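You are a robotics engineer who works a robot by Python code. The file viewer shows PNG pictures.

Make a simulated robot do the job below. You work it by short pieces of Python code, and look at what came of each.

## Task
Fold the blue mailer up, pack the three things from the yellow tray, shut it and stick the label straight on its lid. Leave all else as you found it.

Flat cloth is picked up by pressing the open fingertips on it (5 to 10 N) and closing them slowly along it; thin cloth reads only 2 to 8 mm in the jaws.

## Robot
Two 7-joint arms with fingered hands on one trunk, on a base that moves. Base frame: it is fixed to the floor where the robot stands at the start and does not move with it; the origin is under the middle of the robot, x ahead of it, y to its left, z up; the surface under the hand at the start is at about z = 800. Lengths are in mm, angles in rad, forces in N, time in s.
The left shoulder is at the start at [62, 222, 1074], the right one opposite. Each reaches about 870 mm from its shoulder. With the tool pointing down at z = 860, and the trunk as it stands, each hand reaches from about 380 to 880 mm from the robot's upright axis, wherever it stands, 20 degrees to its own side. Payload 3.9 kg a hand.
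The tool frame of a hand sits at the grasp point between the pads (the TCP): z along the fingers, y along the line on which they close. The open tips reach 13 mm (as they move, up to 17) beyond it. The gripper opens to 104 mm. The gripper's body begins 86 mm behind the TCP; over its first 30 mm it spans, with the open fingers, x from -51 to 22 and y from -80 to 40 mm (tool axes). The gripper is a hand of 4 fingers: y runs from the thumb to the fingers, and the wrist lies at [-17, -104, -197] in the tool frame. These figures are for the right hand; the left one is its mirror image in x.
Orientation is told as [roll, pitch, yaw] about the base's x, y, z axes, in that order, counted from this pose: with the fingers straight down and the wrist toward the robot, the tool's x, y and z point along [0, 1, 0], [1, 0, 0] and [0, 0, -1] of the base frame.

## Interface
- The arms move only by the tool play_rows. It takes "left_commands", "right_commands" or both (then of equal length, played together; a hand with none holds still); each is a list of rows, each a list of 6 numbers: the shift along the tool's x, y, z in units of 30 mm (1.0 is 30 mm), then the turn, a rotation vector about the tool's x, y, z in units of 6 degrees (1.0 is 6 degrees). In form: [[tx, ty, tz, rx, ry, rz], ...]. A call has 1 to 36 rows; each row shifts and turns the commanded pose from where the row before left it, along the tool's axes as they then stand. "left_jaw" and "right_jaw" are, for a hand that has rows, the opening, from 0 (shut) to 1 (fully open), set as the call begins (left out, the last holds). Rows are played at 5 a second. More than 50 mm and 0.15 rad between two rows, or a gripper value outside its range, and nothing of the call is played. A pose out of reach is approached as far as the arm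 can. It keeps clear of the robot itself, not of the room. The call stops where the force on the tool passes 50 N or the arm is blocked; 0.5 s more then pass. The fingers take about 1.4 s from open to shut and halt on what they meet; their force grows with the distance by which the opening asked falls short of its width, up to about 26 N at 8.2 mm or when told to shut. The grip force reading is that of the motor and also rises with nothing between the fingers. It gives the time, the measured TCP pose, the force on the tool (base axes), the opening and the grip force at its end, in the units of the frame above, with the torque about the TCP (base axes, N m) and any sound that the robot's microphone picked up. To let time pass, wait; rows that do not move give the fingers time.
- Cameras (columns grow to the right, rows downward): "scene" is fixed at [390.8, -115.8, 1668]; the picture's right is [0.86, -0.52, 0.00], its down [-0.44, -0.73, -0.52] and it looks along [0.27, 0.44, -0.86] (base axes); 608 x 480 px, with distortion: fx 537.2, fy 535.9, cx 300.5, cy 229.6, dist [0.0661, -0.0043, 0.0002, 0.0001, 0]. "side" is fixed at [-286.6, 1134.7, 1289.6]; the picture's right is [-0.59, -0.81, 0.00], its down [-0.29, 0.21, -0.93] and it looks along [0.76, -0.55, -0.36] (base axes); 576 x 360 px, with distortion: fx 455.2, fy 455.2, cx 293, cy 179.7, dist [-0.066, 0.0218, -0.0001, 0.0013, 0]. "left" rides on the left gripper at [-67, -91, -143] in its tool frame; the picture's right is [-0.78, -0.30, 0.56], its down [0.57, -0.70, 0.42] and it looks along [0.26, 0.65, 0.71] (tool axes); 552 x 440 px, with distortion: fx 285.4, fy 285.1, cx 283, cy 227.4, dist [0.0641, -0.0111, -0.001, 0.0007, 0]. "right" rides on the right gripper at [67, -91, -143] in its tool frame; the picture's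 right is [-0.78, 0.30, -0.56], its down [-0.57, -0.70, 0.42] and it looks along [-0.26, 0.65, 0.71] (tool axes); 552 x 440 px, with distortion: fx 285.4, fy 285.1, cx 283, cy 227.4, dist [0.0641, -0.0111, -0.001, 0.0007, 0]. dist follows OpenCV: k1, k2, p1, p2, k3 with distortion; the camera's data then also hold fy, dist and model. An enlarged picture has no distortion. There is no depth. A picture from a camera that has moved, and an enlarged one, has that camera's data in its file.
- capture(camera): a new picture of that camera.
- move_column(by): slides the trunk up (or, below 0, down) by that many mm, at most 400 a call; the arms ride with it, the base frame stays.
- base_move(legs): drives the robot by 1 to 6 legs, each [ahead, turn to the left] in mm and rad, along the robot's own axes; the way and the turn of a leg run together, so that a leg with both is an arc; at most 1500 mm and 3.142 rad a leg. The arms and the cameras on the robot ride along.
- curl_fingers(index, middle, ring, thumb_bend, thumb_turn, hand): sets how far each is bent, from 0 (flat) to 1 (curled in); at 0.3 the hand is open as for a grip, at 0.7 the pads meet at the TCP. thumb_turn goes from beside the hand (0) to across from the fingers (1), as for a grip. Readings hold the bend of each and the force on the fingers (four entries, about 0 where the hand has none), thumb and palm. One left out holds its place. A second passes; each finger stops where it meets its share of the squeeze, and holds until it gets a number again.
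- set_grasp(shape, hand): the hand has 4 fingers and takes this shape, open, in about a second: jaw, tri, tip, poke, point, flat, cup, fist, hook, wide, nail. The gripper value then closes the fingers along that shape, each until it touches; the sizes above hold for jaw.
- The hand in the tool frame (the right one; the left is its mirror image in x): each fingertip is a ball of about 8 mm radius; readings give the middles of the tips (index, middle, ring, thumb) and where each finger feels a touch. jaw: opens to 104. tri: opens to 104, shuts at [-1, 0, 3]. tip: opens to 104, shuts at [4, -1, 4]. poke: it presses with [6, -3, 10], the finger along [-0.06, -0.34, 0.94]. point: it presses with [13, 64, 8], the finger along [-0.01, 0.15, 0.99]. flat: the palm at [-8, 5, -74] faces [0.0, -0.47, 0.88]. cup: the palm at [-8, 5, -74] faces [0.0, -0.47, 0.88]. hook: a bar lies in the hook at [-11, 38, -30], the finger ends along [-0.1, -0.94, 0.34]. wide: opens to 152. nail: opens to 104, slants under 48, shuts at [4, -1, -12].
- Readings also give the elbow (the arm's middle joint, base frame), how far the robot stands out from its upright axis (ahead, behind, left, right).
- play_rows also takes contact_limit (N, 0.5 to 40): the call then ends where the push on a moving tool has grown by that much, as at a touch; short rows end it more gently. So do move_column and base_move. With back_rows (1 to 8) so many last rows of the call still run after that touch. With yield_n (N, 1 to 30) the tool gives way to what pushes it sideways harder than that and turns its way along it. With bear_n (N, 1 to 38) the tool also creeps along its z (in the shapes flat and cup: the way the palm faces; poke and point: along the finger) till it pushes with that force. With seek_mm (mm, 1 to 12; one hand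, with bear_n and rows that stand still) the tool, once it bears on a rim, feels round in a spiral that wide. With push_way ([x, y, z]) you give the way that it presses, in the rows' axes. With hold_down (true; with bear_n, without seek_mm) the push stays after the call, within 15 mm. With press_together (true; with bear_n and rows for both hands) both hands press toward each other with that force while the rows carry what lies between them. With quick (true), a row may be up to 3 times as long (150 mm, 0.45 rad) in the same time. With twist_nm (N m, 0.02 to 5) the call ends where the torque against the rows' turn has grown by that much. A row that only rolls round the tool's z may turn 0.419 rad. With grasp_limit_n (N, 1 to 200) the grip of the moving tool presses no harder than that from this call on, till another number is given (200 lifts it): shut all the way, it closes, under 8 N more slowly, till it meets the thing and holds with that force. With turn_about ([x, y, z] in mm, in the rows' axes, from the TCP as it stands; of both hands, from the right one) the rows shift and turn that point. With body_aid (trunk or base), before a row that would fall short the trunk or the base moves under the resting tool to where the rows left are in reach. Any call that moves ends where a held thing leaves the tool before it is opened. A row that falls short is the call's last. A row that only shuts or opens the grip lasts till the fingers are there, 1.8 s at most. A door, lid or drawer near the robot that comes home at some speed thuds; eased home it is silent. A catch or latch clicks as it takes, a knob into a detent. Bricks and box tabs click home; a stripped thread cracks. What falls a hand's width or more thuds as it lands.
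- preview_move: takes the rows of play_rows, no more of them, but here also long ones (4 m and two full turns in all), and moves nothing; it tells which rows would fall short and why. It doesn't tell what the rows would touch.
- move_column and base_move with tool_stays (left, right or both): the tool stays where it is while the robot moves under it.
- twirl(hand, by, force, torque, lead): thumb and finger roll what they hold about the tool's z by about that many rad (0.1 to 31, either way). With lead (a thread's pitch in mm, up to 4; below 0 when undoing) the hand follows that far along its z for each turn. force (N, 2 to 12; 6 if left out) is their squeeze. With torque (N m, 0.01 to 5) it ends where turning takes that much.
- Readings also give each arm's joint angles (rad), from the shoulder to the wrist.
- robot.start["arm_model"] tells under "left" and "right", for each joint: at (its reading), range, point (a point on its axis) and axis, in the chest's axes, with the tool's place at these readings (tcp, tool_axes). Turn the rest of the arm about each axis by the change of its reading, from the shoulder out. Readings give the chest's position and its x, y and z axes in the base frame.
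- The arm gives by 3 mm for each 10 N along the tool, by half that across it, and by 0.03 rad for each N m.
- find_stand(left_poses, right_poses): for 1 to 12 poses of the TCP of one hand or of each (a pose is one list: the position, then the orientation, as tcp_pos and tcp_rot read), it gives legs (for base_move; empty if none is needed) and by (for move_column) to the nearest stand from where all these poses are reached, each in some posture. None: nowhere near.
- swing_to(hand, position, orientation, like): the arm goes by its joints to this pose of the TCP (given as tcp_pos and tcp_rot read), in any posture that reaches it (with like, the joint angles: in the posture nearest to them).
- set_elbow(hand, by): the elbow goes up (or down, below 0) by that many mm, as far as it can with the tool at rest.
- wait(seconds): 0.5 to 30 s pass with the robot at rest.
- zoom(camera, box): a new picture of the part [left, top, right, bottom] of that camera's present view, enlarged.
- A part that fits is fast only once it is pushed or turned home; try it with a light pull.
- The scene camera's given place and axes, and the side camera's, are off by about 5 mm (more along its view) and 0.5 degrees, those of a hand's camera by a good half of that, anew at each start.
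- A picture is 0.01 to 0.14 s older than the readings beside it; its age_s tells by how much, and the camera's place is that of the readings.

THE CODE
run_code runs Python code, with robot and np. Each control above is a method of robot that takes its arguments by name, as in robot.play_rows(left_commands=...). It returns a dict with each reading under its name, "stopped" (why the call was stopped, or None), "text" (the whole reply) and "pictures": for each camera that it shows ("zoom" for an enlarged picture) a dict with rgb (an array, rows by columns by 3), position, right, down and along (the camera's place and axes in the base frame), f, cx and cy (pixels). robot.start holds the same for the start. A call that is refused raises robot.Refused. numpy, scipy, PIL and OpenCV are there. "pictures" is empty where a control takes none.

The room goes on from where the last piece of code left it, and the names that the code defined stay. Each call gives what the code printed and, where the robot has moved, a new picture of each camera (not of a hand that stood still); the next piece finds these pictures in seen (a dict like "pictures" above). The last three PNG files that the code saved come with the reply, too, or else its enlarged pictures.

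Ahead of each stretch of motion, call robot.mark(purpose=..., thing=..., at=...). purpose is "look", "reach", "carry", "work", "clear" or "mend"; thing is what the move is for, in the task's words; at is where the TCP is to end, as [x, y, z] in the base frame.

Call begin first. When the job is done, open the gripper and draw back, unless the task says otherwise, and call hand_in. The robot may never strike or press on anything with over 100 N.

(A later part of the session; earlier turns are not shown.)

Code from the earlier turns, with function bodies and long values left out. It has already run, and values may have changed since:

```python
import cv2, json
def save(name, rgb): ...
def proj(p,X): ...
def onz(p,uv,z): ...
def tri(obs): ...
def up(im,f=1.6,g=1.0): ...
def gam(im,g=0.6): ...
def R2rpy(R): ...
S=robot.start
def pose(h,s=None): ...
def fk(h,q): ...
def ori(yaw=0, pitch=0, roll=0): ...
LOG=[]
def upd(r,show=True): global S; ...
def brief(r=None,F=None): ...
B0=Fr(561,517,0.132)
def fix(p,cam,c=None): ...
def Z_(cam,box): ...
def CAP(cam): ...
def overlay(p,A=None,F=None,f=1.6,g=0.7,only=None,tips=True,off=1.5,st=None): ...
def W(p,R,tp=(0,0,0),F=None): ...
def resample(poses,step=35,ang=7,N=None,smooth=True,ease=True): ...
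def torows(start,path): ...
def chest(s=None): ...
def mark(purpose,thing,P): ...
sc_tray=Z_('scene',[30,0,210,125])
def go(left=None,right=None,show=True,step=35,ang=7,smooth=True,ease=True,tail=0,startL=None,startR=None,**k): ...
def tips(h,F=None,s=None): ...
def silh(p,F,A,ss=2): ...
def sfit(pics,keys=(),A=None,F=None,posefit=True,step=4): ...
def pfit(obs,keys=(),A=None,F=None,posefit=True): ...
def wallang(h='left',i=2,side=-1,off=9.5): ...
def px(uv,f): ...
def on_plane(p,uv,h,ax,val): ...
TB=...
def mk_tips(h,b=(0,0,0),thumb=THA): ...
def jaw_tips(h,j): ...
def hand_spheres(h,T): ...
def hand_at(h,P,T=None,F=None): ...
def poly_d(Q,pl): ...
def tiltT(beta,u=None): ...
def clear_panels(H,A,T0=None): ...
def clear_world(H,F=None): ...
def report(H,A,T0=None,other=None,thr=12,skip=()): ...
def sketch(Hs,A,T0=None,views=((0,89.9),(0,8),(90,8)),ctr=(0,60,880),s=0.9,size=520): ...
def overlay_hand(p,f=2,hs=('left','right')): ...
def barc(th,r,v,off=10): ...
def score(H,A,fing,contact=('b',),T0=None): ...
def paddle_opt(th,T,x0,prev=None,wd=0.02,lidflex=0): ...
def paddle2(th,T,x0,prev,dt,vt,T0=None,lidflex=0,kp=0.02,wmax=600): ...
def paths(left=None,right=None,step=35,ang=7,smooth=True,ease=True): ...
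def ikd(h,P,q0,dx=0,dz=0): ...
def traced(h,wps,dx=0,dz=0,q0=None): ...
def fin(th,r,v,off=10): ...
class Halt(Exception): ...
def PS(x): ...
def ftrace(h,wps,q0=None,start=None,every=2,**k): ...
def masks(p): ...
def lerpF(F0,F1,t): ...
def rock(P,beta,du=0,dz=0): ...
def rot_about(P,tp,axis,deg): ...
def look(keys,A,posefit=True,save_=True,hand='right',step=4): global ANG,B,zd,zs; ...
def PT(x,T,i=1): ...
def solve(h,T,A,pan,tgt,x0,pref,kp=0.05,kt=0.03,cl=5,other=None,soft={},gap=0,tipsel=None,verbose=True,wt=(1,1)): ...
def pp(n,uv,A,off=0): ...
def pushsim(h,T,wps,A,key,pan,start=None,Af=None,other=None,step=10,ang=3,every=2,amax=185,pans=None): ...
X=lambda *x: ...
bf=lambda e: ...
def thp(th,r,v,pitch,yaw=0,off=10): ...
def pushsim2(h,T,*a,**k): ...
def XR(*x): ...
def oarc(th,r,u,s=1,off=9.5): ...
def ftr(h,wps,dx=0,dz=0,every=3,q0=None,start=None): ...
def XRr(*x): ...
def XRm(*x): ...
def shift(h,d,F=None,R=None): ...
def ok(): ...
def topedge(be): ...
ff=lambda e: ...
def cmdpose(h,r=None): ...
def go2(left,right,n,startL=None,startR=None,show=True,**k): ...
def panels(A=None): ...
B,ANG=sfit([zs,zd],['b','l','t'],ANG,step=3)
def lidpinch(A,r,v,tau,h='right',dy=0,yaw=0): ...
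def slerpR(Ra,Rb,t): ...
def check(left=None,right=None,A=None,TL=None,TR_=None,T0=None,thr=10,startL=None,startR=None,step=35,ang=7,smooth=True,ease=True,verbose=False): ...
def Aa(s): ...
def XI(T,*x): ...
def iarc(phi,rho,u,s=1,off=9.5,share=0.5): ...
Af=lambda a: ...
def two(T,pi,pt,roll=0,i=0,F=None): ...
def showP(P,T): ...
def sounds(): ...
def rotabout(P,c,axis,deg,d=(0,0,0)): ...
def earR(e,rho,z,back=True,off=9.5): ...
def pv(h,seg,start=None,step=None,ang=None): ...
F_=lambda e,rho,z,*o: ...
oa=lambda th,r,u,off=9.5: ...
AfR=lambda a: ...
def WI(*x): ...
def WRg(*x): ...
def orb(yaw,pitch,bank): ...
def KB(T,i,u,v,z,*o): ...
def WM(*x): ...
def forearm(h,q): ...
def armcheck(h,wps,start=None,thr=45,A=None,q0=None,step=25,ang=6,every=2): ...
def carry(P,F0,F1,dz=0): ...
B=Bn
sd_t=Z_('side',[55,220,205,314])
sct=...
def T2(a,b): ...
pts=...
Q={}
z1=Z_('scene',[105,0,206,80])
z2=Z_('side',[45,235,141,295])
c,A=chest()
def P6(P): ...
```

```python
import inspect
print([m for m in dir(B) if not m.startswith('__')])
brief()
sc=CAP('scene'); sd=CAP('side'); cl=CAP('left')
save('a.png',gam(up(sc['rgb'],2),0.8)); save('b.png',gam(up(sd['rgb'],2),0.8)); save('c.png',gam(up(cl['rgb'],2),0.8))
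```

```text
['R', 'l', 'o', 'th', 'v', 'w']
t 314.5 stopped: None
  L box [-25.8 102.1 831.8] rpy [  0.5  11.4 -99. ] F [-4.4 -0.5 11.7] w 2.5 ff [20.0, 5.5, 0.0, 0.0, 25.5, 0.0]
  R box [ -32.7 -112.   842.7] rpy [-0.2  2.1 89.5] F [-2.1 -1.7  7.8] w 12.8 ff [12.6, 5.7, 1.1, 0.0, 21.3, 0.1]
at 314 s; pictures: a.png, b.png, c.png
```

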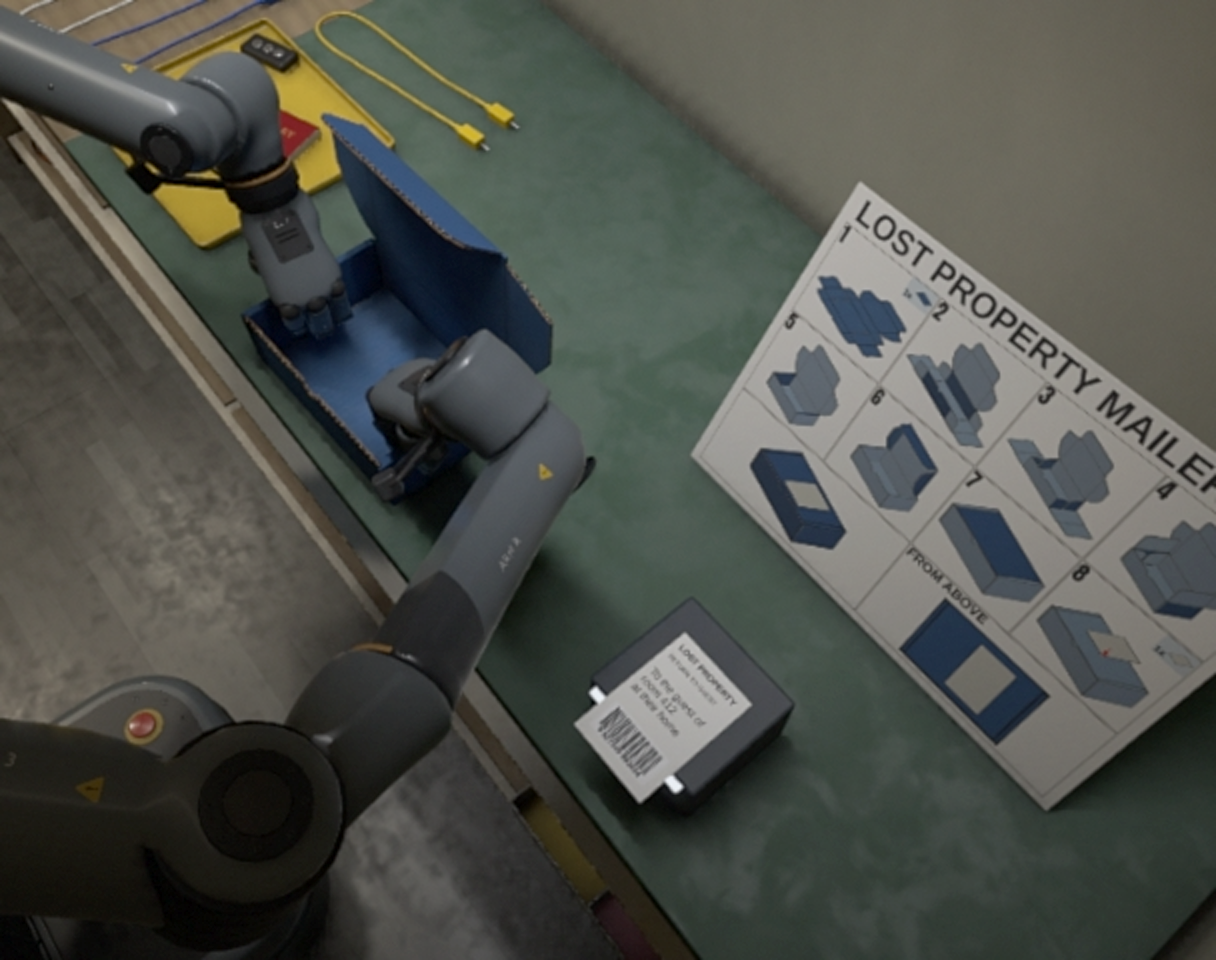

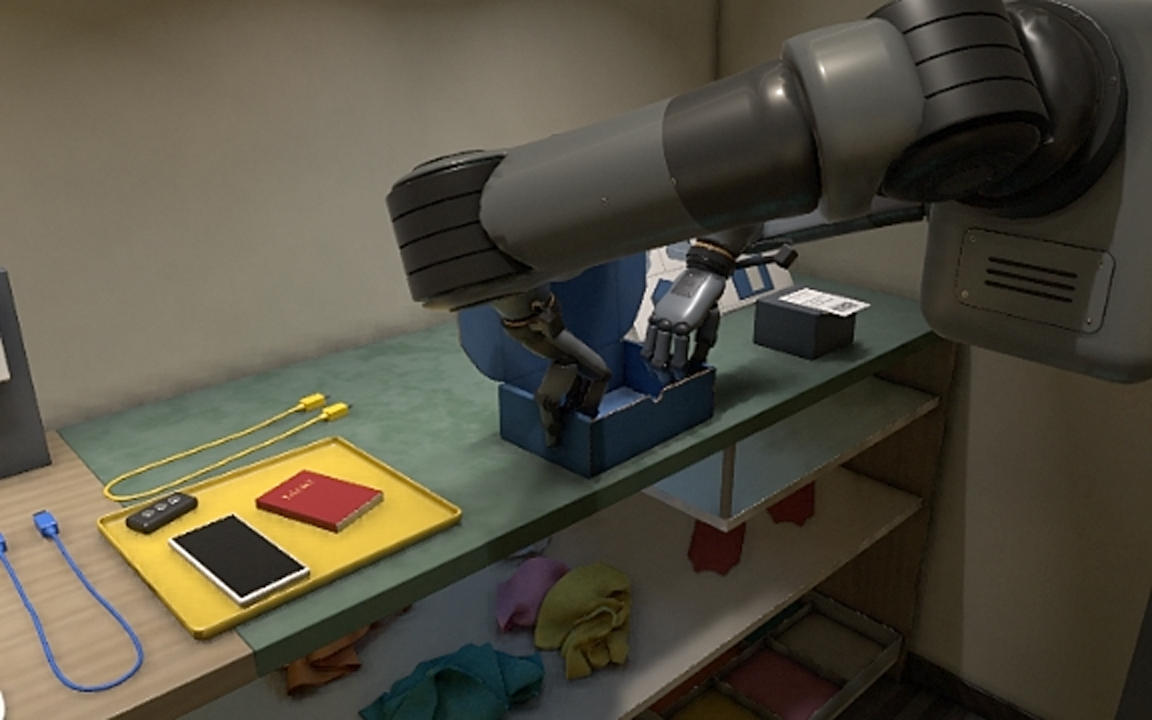

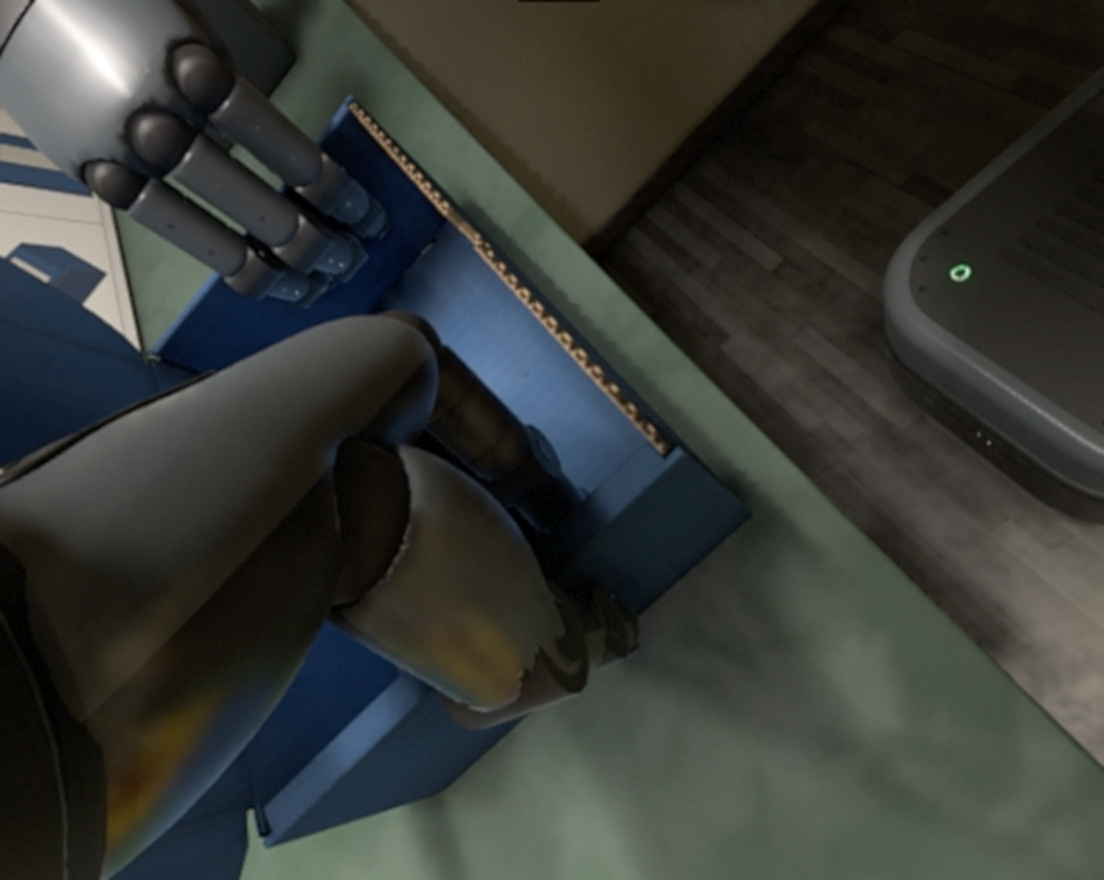

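```python
print(TB)
seen_w={}
for r in LOG:
    for h in('left','right'):
        w=r.get(h+'_grip_width'); T=r.get(h+'_fingertips')
        if w is not None and T is not None and w>40:
            T=np.array(T); 
            if abs(T[3,1]+T[1,1])<8 and abs(T[3,0])<4: seen_w[(h,round(w))]=T.tolist()
for k in sorted(seen_w): print(k,seen_w[k])
print(S['text'])
```

```text
{0: [(0, (16, 94, -22)), (0.3, (12.5, 59, 3.2)), (0.63, (7.6, 17.4, 4.1)), (0.7, (7, 8, 4))], 1: [(0, (-10.6, 106, -19.4)), (0.3, (-11, 59.5, 4.2)), (0.63, (-10.8, 17.6, 4.1)), (0.7, (-11, 8, 4))], 2: [(0, (-39, 96.7, -23.7)), (0.3, (-34.6, 60, 0.3)), (0.62, (-31.7, 19, 1.3)), (0.7, (-30, 8, 0))]}
('left', 45) [[-9.3, 31.0, 4.1], [10.9, 29.3, 2.9], [32.3, 25.1, 0.3], [0.1, -31.0, 3.8]]
('left', 53) [[-9.3, 31.0, 4.1], [11.5, 29.7, 3.8], [32.3, 25.1, 0.3], [0.9, -36.3, 3.3]]
('left', 94) [[-11.6, 57.5, 2.6], [11.1, 59.6, 3.4], [34.0, 59.8, 0.7], [-0.9, -59.5, 1.4]]
('left', 104) [[-12.0, 58.3, 3.2], [12.0, 59.3, 4.0], [34.6, 60.4, -0.1], [0.1, -60.3, 1.5]]
('right', 41) [[8.9, 28.1, 4.1], [-11.3, 28.7, 3.6], [-31.8, 29.1, 0.6], [-0.2, -29.3, 3.4]]
('right', 45) [[8.9, 30.0, 3.8], [-10.8, 29.7, 4.2], [-32.4, 31.3, 1.1], [0.0, -32.5, 2.1]]
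('right', 47) [[9.5, 30.7, 4.3], [-11.8, 30.7, 3.4], [-32.4, 31.3, 1.1], [0.0, -32.5, 2.1]]
('right', 48) [[9.5, 30.7, 4.3], [-11.8, 30.7, 3.4], [-32.4, 31.3, 1.1], [0.0, -32.5, 2.1]]
('right', 94) [[12.3, 58.9, 2.4], [-11.2, 59.7, 3.9], [-34.8, 60.4, 0.6], [0.1, -59.9, 1.2]]
('right', 95) [[11.4, 55.0, 4.2], [-10.9, 58.7, 3.8], [-34.9, 58.1, 1.0], [0.1, -59.9, 1.2]]
('right', 96) [[11.4, 55.0, 4.2], [-11.2, 59.7, 3.9], [-34.8, 60.4, 0.6], [0.1, -59.9, 1.2]]
('right', 97) [[12.6, 59.6, 2.4], [-10.7, 61.1, 3.1], [-35.5, 59.3, 0.3], [0.1, -59.9, 1.2]]
('right', 104) [[13.0, 59.5, 3.2], [-10.7, 59.5, 4.3], [-34.5, 60.3, 0.7], [-0.2, -60.1, 1.7]]
time_s: 314.5
left_tcp_pos: [481.6, 602.0, 831.8]
left_tcp_rot: [0.009, 0.199, -1.557]
left_wrist_force: [-4.3, -1.2, 11.7]
left_moment: [-0.12, -0.03, 0.13]
left_grip_width: 2.5
left_finger_force: 26.3
left_shape: jaw
left_bend: [0.71, 0.73, 0.72, 0.6, 1.0]
left_finger forces: [20.0, 5.5, 0.0, 0.0, 25.5, 0.0]
left_fingertips: [[-6.9, 2.2, 3.1], [10.8, -0.1, 1.2], [30.4, 0.6, -2.1], [-1.6, -18.7, 1.9]]
left_touch: [[-8.4, -2.0, 4.1], [10.3, -5.6, 3.3], -, [-1.2, -13.2, 2.0]]
left_joint angles: [0.977, 0.887, -1.255, 1.679, 1.578, -1.002, -0.827]
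left_elbow: [222.5, 856.0, 1150.6]
right_tcp_pos: [511.2, 389.9, 842.7]
right_tcp_rot: [-0.003, 0.037, 1.733]
right_wrist_force: [-1.8, -2.0, 7.8]
right_moment: [0.05, 0.07, 0.03]
right_grip_width: 12.8
right_finger_force: 26.0
right_shape: jaw
right_bend: [0.68, 0.67, 0.66, 0.67, 1.0]
right_finger forces: [12.6, 5.7, 1.1, 0.0, 21.3, 0.1]
right_fingertips: [[7.8, 13.1, 2.6], [-11.2, 14.2, 1.4], [-30.8, 15.0, -0.3], [-0.5, -7.5, 0.9]]
right_touch: [[8.2, 7.9, 3.7], [-11.1, 7.8, 3.1], [-30.4, 8.8, 0.1], [-0.3, -2.7, 0.7]]
right_joint angles: [0.792, 0.853, -1.035, 1.288, -1.332, 1.049, 1.827]
right_elbow: [295.5, 72.1, 1114.6]
left joints allow a turn about the tool's z of: [2.443, -2.967]
right joints allow a turn about the tool's z of: [0.698, -6.283]
trunk travel left (down, up): [-686.0, 254.0]
robot x, y, heading: [-36.9, 429.2, 0.128]
stands out: [618.0, 241.0, 458.0, 469.0]
chest position: [-34.1, 430.8, 1232.9]
chest axes: [[0.992, 0.126, 0.0033], [-0.126, 0.992, 0.0005], [-0.0032, -0.0009, 1.0]]
stops so far: 1
at 314 s; pictures: none, as the robot has not moved
```

```python
DI=dict(c=np.array([35.7,352]),yaw=19.9,L=107.5,Wd=74,H=12)
PH=dict(c=np.array([-4.9,462.3]),yaw=2.9,L=145,Wd=70,H=10)
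tpL=(2,0,0)
def GD(z,pitch=-0.7): return W((*DI['c'],z),ori(DI['yaw']-90,pitch,0),tpL,B0)
p0,R0_=pose('left')
w1=[W((-28,104,860),ori(-98,-10)),W((-30,128,902),ori(-94,-8)),W((-18,220,905),ori(-82,-4),F=B0),W((28,335,868),ori(-72,-1),tpL,B0),GD(840)]
TL=lambda s: jaw_tips('left',min(0.88,0.05+s*3))
check(left=w1,TL=TL,thr=10,step=30)
pv('left',w1+[GD(815)],step=30,ang=7)
armcheck('left',w1+[GD(815)])
def PD(u,v,z,yaw=0,pitch=-0.7): return W((u,v,z),ori(yaw,pitch,0),tpL)
w2=[GD(850),W((5,290,895),ori(-50,-1),tpL,B0),PD(-14,160,906,-15),PD(-10,40,904,0),PD(-2,6,870),PD(1,5,835),PD(1,5,815.5)]
check(left=w2,startL=GD(815),TL=jaw_tips('left',0.7),thr=10,step=30)
pv('left',[GD(815)]+w2,step=60,ang=14)
armcheck('left',w2,start=GD(815),q0=armcheck('left',w1+[GD(815)]))
```

```text
0 L: efL[thT 5 th3 7] oL[thT 2 th3 4 th2 6] rL[th3 6 th2 6] iL[thT 9] | R: 
6 L: dL[ring2 9 ring1 10] | R: 
12 L: tray[midT 5 idxT 6 thT 8 ringT 9] | R: 
13 rows
13 every row is in reach
0 L: tray[midT -4 idxT -3 thT -2 ringT -0] | R: 
16 L: b[mid2 7] l[mid1 5 mid2 6] | R: 
17 L: b[mid1 3 mid2 4] l[mid1 4 mid2 8] | R: 
18 L: base[midT -0 idxT 0 thT 2 ringT 3] b[mid1 2 mid2 3 ring1 10] l[mid1 9] table[midT 3 idxT 3 thT 5 ringT 6] | R: 
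19 rows
14 every row is in reach
at 314 s; pictures: scene, side
```

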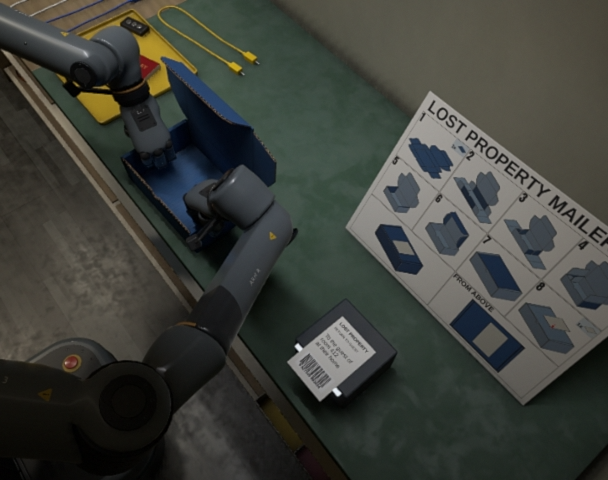

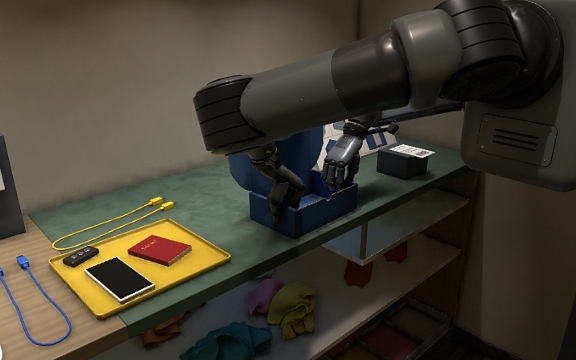

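```python
w1=[W((-28,104,860),ori(-98,-10)),W((-38,130,903),ori(-94,-8)),W((-45,225,903),ori(-82,-4),F=B0),W((22,335,868),ori(-72,-1),tpL,B0),GD(838)]
check(left=w1,TL=TL,thr=12,step=30)
mark('reach','diary',GD(815))
st=pose('left')
rows=[[0,0,0,0,0,0]]+torows(st,resample([st]+w1,step=30,ang=7))
upd(robot.play_rows(left_commands=rows,left_jaw=0.9)); print(sounds())
cl=CAP('left')
def item_outline(I,z,F=B0):
    a=np.radians(I['yaw']); e=np.array([np.cos(a),np.sin(a)]); n=np.array([-e[1],e[0]])
    return F.w(np.array([np.r_[I['c']+sx*I['L']/2*e+sy*I['Wd']/2*n,z] for sx,sy in((1,1),(1,-1),(-1,-1),(-1,1))]))
def draw(im,p,X,f=2,col=(0,255,0)):
    for i in range(len(X)):
        L=(proj(p,np.linspace(X[i],X[(i+1)%len(X)],10))+.5)*f-.5
        for a,b in zip(L[:-1],L[1:]):
            if abs(a).max()<5000 and abs(b).max()<5000: cv2.line(im,tuple((a*16).astype(int)),tuple((b*16).astype(int)),col,1,cv2.LINE_AA,4)
    return im
FB=dict(c=np.array([122.3,484]),yaw=108,L=68,Wd=34,H=14)
def showitems(p,f=2):
    im=overlay(p,f=f)
    for I,z in((DI,815.2),(PH,813.2),(FB,817)): draw(im,p,item_outline(I,z),f)
    return im
save('a.png',showitems(cl)); save('b.png',showitems(Z_('side',[30,150,290,330]))); save('c.png',showitems(Z_('scene',[30,0,290,210])))
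```

```text
0 L: efL[thT 5 th3 6 th2 9] oL[thT 1 th3 3 th2 5] rL[th2 5 th3 6] iL[thT 8 th3 9 th2 12] | R: 
13 L: tray[midT 3 idxT 4 thT 6 ringT 7] | R: 
14 rows
t 321.0 stopped: None
  L box [ 81.8 355.  831.7] rpy [ -0.2   0.5 -71.7] F [-0.  -0.2 -0.7] w 94.7 ff [0.0, 0.1, 0.0, 0.0, 0.1, 0.1]
  R box [ -31.7 -110.3  841.4] rpy [-0.3  2.1 89.6] F [-2.9 -0.5  9.5] w 12.1 ff [12.6, 6.6, 1.9, 0.0, 22.1, 0.0]
[]
at 321 s; pictures: scene, left, side, a.png, b.png, c.png
```

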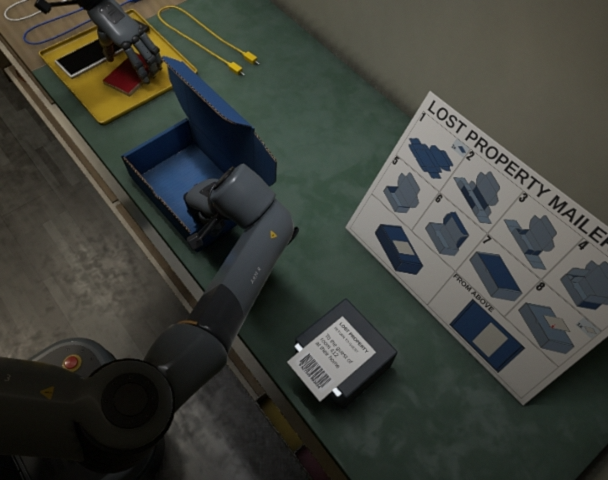

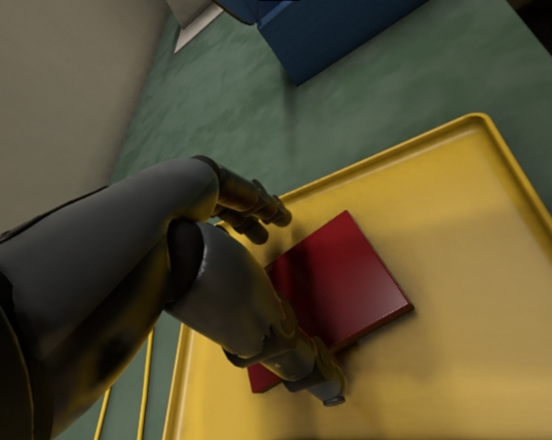

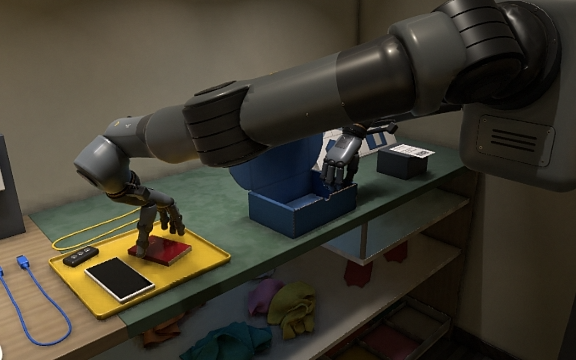

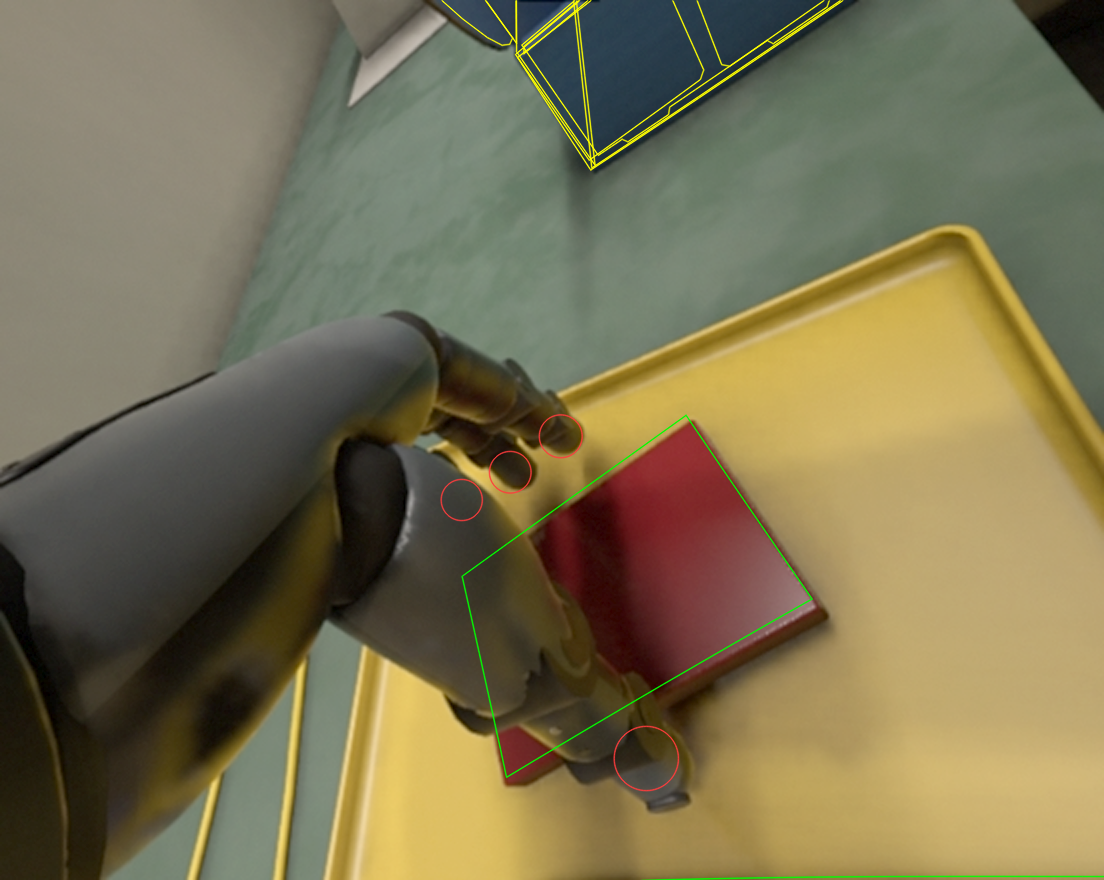

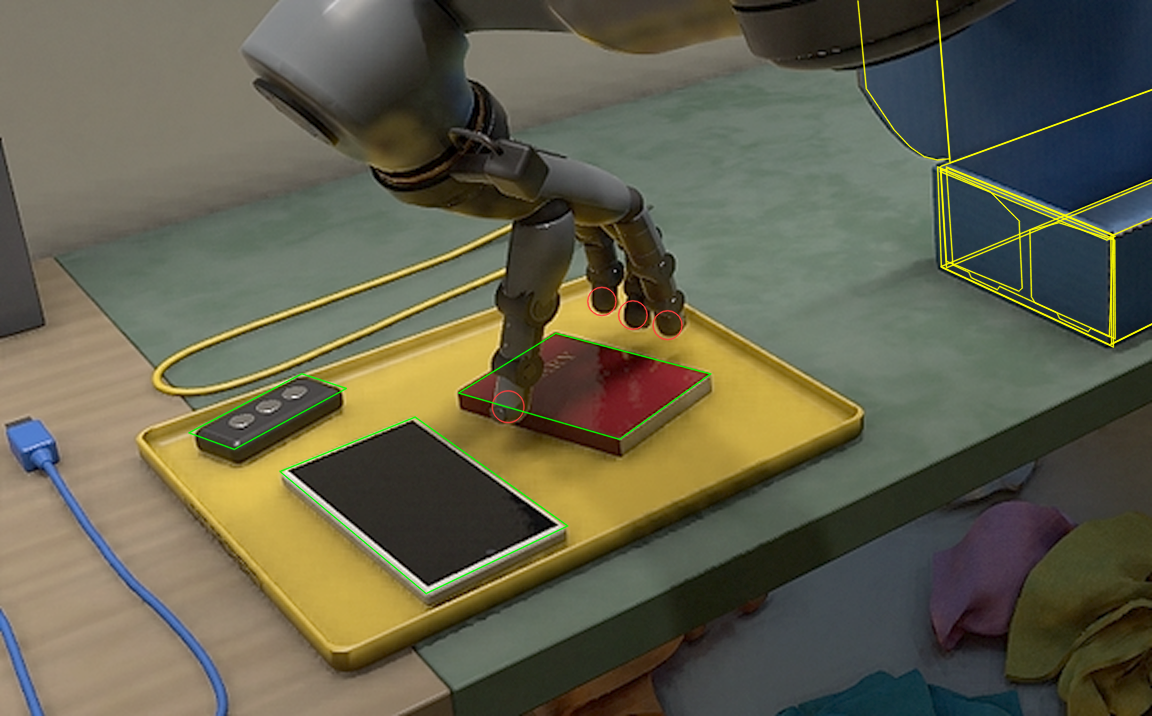

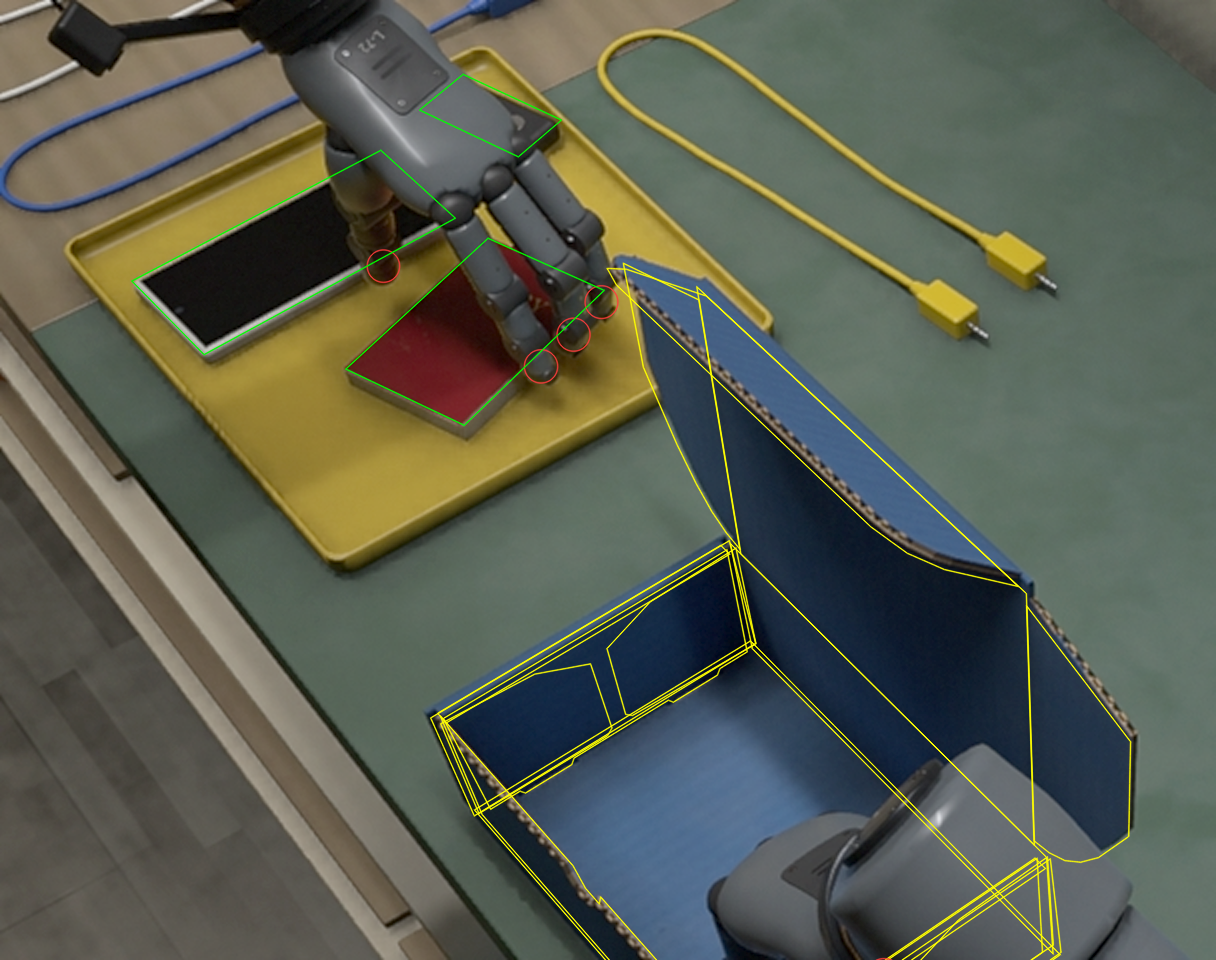

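```python
DI['c']=np.array([35.0,353.0])
go(left=[GD(813)],step=6,contact_limit=2.0,ease=False)
print(tips('left',B0))
if pose('left')[0][2]<821:
    upd(robot.play_rows(left_commands=[[0]*6],left_jaw=0.0,grasp_limit_n=16))
    print(S['text'][:900]); print(tips('left',B0))
save('a.png',showitems(CAP('left'))); save('b.png',gam(up(Z_('side',[80,200,220,300])['rgb'],2),0.8))
```

```text
t 322.5 stopped: stopped in row 4 (left hand): the force on the tool changed by as much as was asked; the commanded pose now lies on the row's line, as far along as the tool got
  L box [ 79.6 355.5 818.4] rpy [  0.1   1.  -71.8] F [-0.3  0.5 -0.2] w 93.7 ff [0.0, 0.4, 0.0, 0.0, 0.0, 0.1]
  R box [ -30.5 -110.9  843.1] rpy [-0.2  1.9 89.7] F [-0.3  0.2  1.8] w 12.1 ff [12.2, 6.2, 1.9, 0.0, 20.1, 0.0]
[[ 40.1 297.4 813.3]
 [ 62.5 303.8 813.5]
 [ 84.3 312.1 817.6]
 [ 15.7 404.2 816.8]]
t 324.3 stopped: None
  L box [ 79.7 354.5 817.8] rpy [  0.2   1.  -71.3] F [-0.1  0.1  1.2] w 69.4 ff [8.0, 6.0, 2.2, 0.1, 15.4, 0.0]
  R box [ -31.1 -111.2  843.2] rpy [-0.1  1.9 89.6] F [1.1 1.4 2.3] w 11.6 ff [12.6, 6.7, 2.0, 0.1, 20.2, 0.0]
time_s: 324.3
left_tcp_pos: [542.7, 868.7, 817.8]
left_tcp_rot: [0.003, 0.018, -1.074]
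left_wrist_force: [-0.1, 0.1, 1.2]
left_mean force: [-0.09, -0.09, 0.2]
left_moment: [0.0, -0.05, 0.06]
left_grip_width: 69.4
left_finger_force: 16.1
left_shape: jaw
left_bend: [0.43, 0.43, 0.43, 0.44, 0.99]
left_finger forces: [8.0, 6.0, 2.2, 0.1, 15.4, 0.0]
left_fingertips: [[-11.4, 41.8, 4.2], [10.4, 42.5, 4.6], [32.5, 42.9, 0.6], [0.3, -43.8, 3.1]]
left_touch: [[-10.7, 36.6, 4.2], [11.8, 37.5, 5.9], [32.4, 37.2, 1.8], [0.8, -38.3, 3.5]]
left_joint angles: [0.846, 0.969, -0.953, 0.963, 1.991, -1.082, -1.335]
left_elbow: [192.0, 879.3, 1144.4]
right_tcp_pos: [512.7, 391.0, 843.2]
right_tcp_rot: [-0.001, 0.033, 1.735]
right_wrist_force: [0.8, 1.6, 2.3]
right_mean force: [0.46, 0.6, 2.51]
right_moment: [0.05, 0.05, 0.02]
right_grip_width: 11.6
right_finger_force: 25.7
right_shape: jaw
right_bend: [0.67
[[ 37.6 308.1 812.8]
 [ 58.3 314.9 812.5]
 [ 79.2 322.  816.5]
 [ 19.4 392.5 815.5]]
at 324 s; pictures: scene, left, side, a.png, b.png
```

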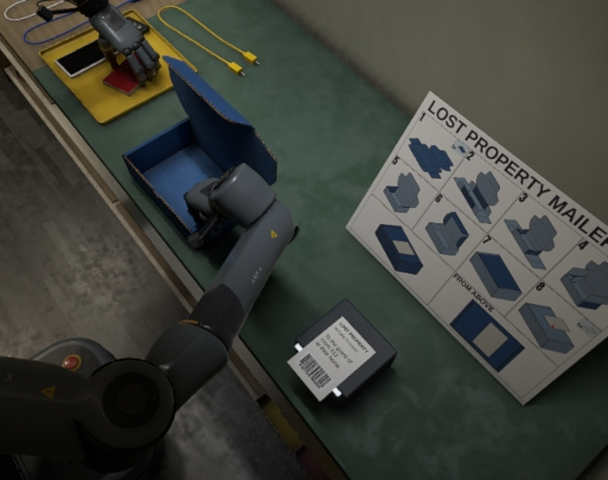

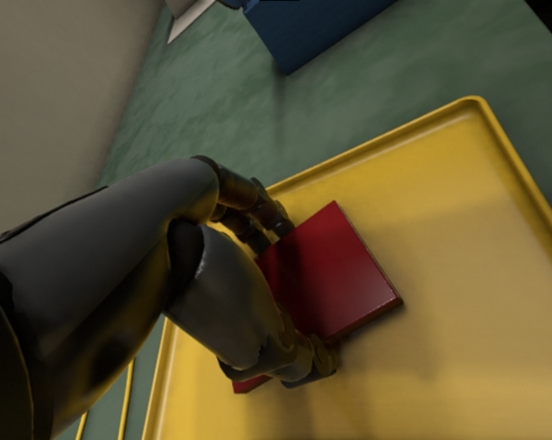

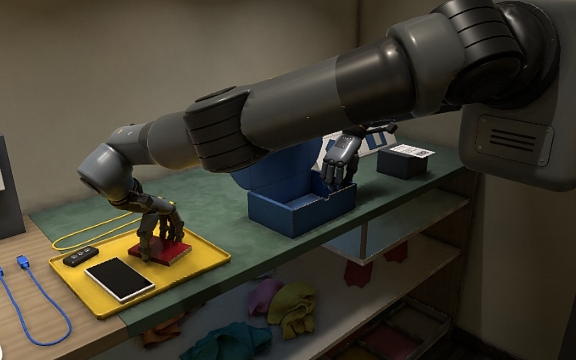

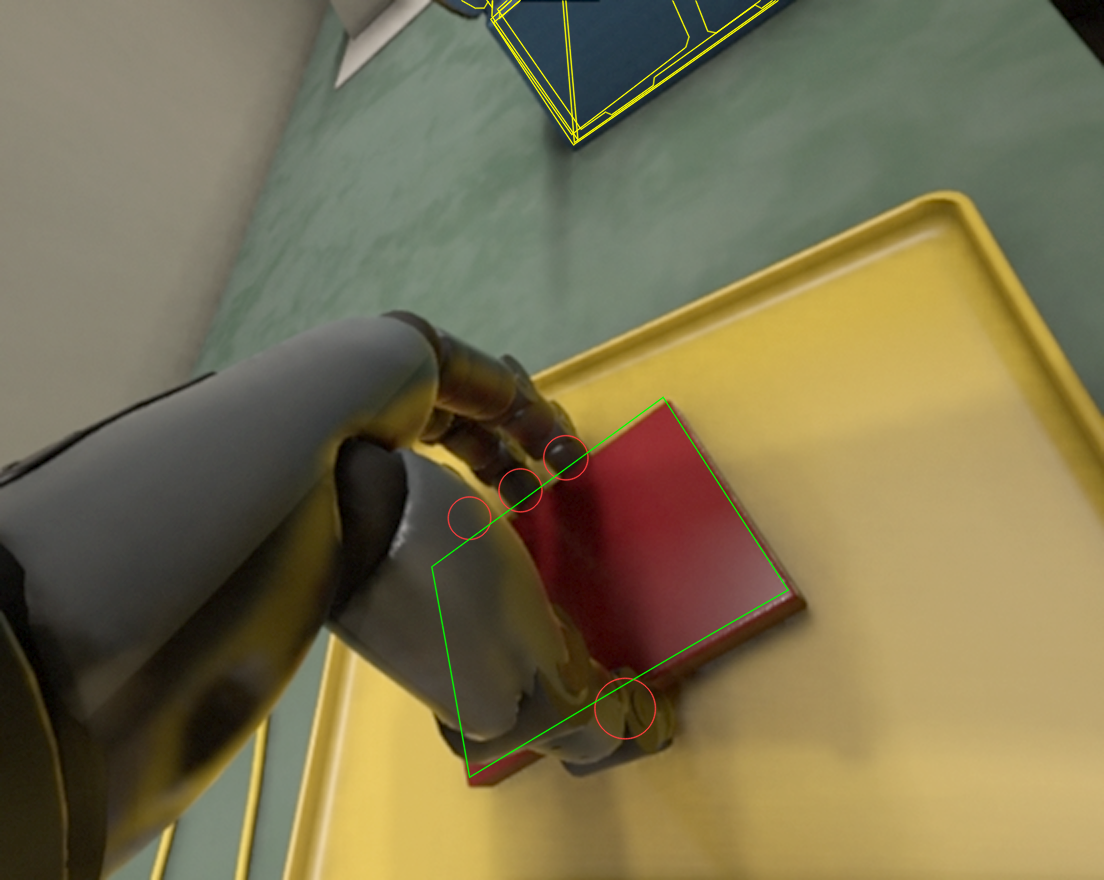

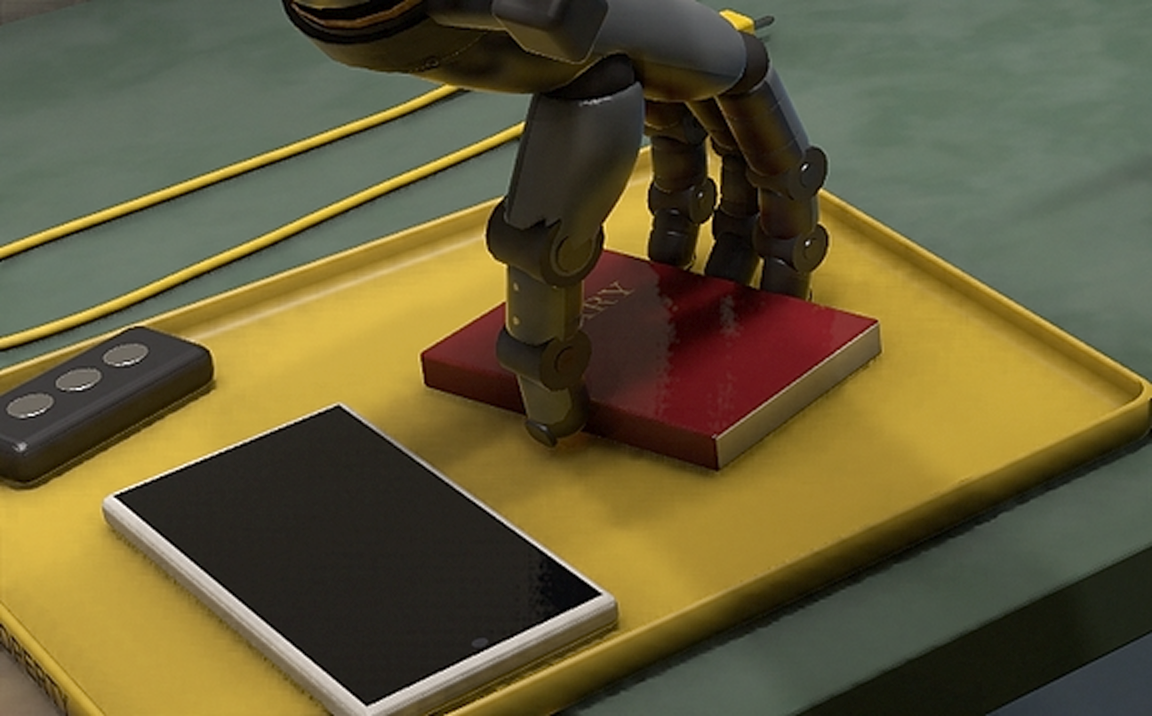

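```python
pG,RG=pose('left'); DI['z0']=pG[2]; 
dc=RG.T@(B0.w(np.r_[DI['c'],809])-pG); print('diary centre in tool',dc.round(1))
def item_pts(P,I,c_tool,n=5):
    g=np.array([[x*I['L']/2,y*I['Wd']/2,z*I['H']/2] for x in np.linspace(-1,1,2*n) for y in np.linspace(-1,1,n) for z in(-1,1)])+c_tool
    C=B.l(P[0]+g@P[1].T); return C,np.zeros(len(C)),np.array(['item']*len(C))
def itemcheck(h,wps,I,c_tool,start=None,step=30,ang=7,thr=15):
    for i,P in enumerate(resample([start or pose(h)]+wps,step=step,ang=ang)):
        s=report(item_pts(P,I,c_tool),ANG,other=hand_at('right',pose('right')),thr=thr)
        if s: print(i,'item:',s)
def PD(u,v,z,yaw=0,pitch=-1.0): return W((u,v,z),ori(yaw,pitch,0),tpL)
w2=[(pG+[0,0,30],RG),W((8,300,893),ori(-52,-1),tpL,B0),PD(-18,170,910,-16),PD(-14,45,908,0),PD(-7,6,872),PD(-6,5,840),PD(-6,5,825)]
check(left=w2,thr=14,step=30); itemcheck('left',w2,DI,dc)
```

```text
diary centre in tool [ 1.5 -1.2  8.8]
0 L: tray[midT -1 idxT -1 thT 1 ringT 3] | R: 
15 L: f[th3 11 th2 12 thT 12] l[mid1 13] | R: 
16 L: f[th2 8 th3 10 thT 13] b[mid1 11 mid2 12] l[mid1 11 mid2 12] other:mid1[th1 38] | R: 
17 L: base[midT 9 idxT 9 thT 11 ringT 13] f[th2 8 th3 10 th1 10 thT 13] b[mid1 10 mid2 12] l[mid1 12] table[midT 12 idxT 12] other:mid1[th1 35] | R: 
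18 rows
0 item: tray[item -3]
13 item: other:mid1[item 43]
14 item: other:mid1[item 18]
15 item: other:mid1[item 13]
16 item: other:mid2[item 26]
17 item: base[item 7] table[item 10] other:mid2[item 33]
at 324 s; pictures: none, as the robot has not moved
```

```python
w2=[W((8,300,893),ori(-52,-1),tpL,B0),PD(-18,170,910,-16),PD(-14,48,908,0),PD(-6,9,872),PD(-5,8,840),PD(-5,8,824)]
mark('carry','diary',PD(-5,8,817.5))
go(left=[(pG+[0,0,28],RG)],step=10,ease=False); ok()
print(S['left_touch'],S['left_mean force'] if 'left_mean force' in S else '')
if abs(S['left_grip_width']-69.4)<1.5 and S['left_finger forces'][4]>10:
    go(left=w2,step=30,ang=7); ok()
    print(S['left_touch'],tips('left'))
save('a.png',overlay(CAP('left'),f=2)); save('b.png',overlay(Z_('scene',[60,45,380,330]),f=2))
```

```text
t 325.3 stopped: None
  L box [ 78.8 355.8 844. ] rpy [  0.1   1.1 -71.3] F [0.2 0.5 0.3] w 69.4 ff [8.1, 5.1, 2.2, 0.0, 15.5, 0.0]
  R box [ -31.1 -111.2  843.2] rpy [-0.1  1.9 89.6] F [0.4 0.9 2.5] w 11.6 ff [12.6, 6.6, 1.9, 0.0, 20.5, 0.1]
[[-10.8, 36.6, 4.6], [10.9, 37.1, 3.0], [32.8, 37.0, 0.5], [0.1, -38.2, 3.9]] 
t 329.1 stopped: None
  L box [ -6.3   6.9 825.9] rpy [-0.2  1.1 -0.3] F [ 0.  -0.5 -0.6] w 69.1 ff [8.0, 4.9, 2.1, 0.0, 15.1, 0.1]
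  R box [ -32.2 -110.1  842.2] rpy [-0.1  1.9 89.6] F [0.7 0.3 3.3] w 11.7 ff [13.2, 6.4, 1.8, 0.0, 20.5, 0.1]
[[-10.6, 36.9, 4.5], [10.5, 37.1, 3.9], [33.1, 36.3, 2.2], [-0.4, -38.1, 3.5]] [[ 35.3  -4.8 820.9]
 [ 35.3  16.8 821.1]
 [ 35.4  39.3 824.4]
 [-50.3   5.3 823.5]]
at 329 s; pictures: scene, left, side, a.png, b.png
```

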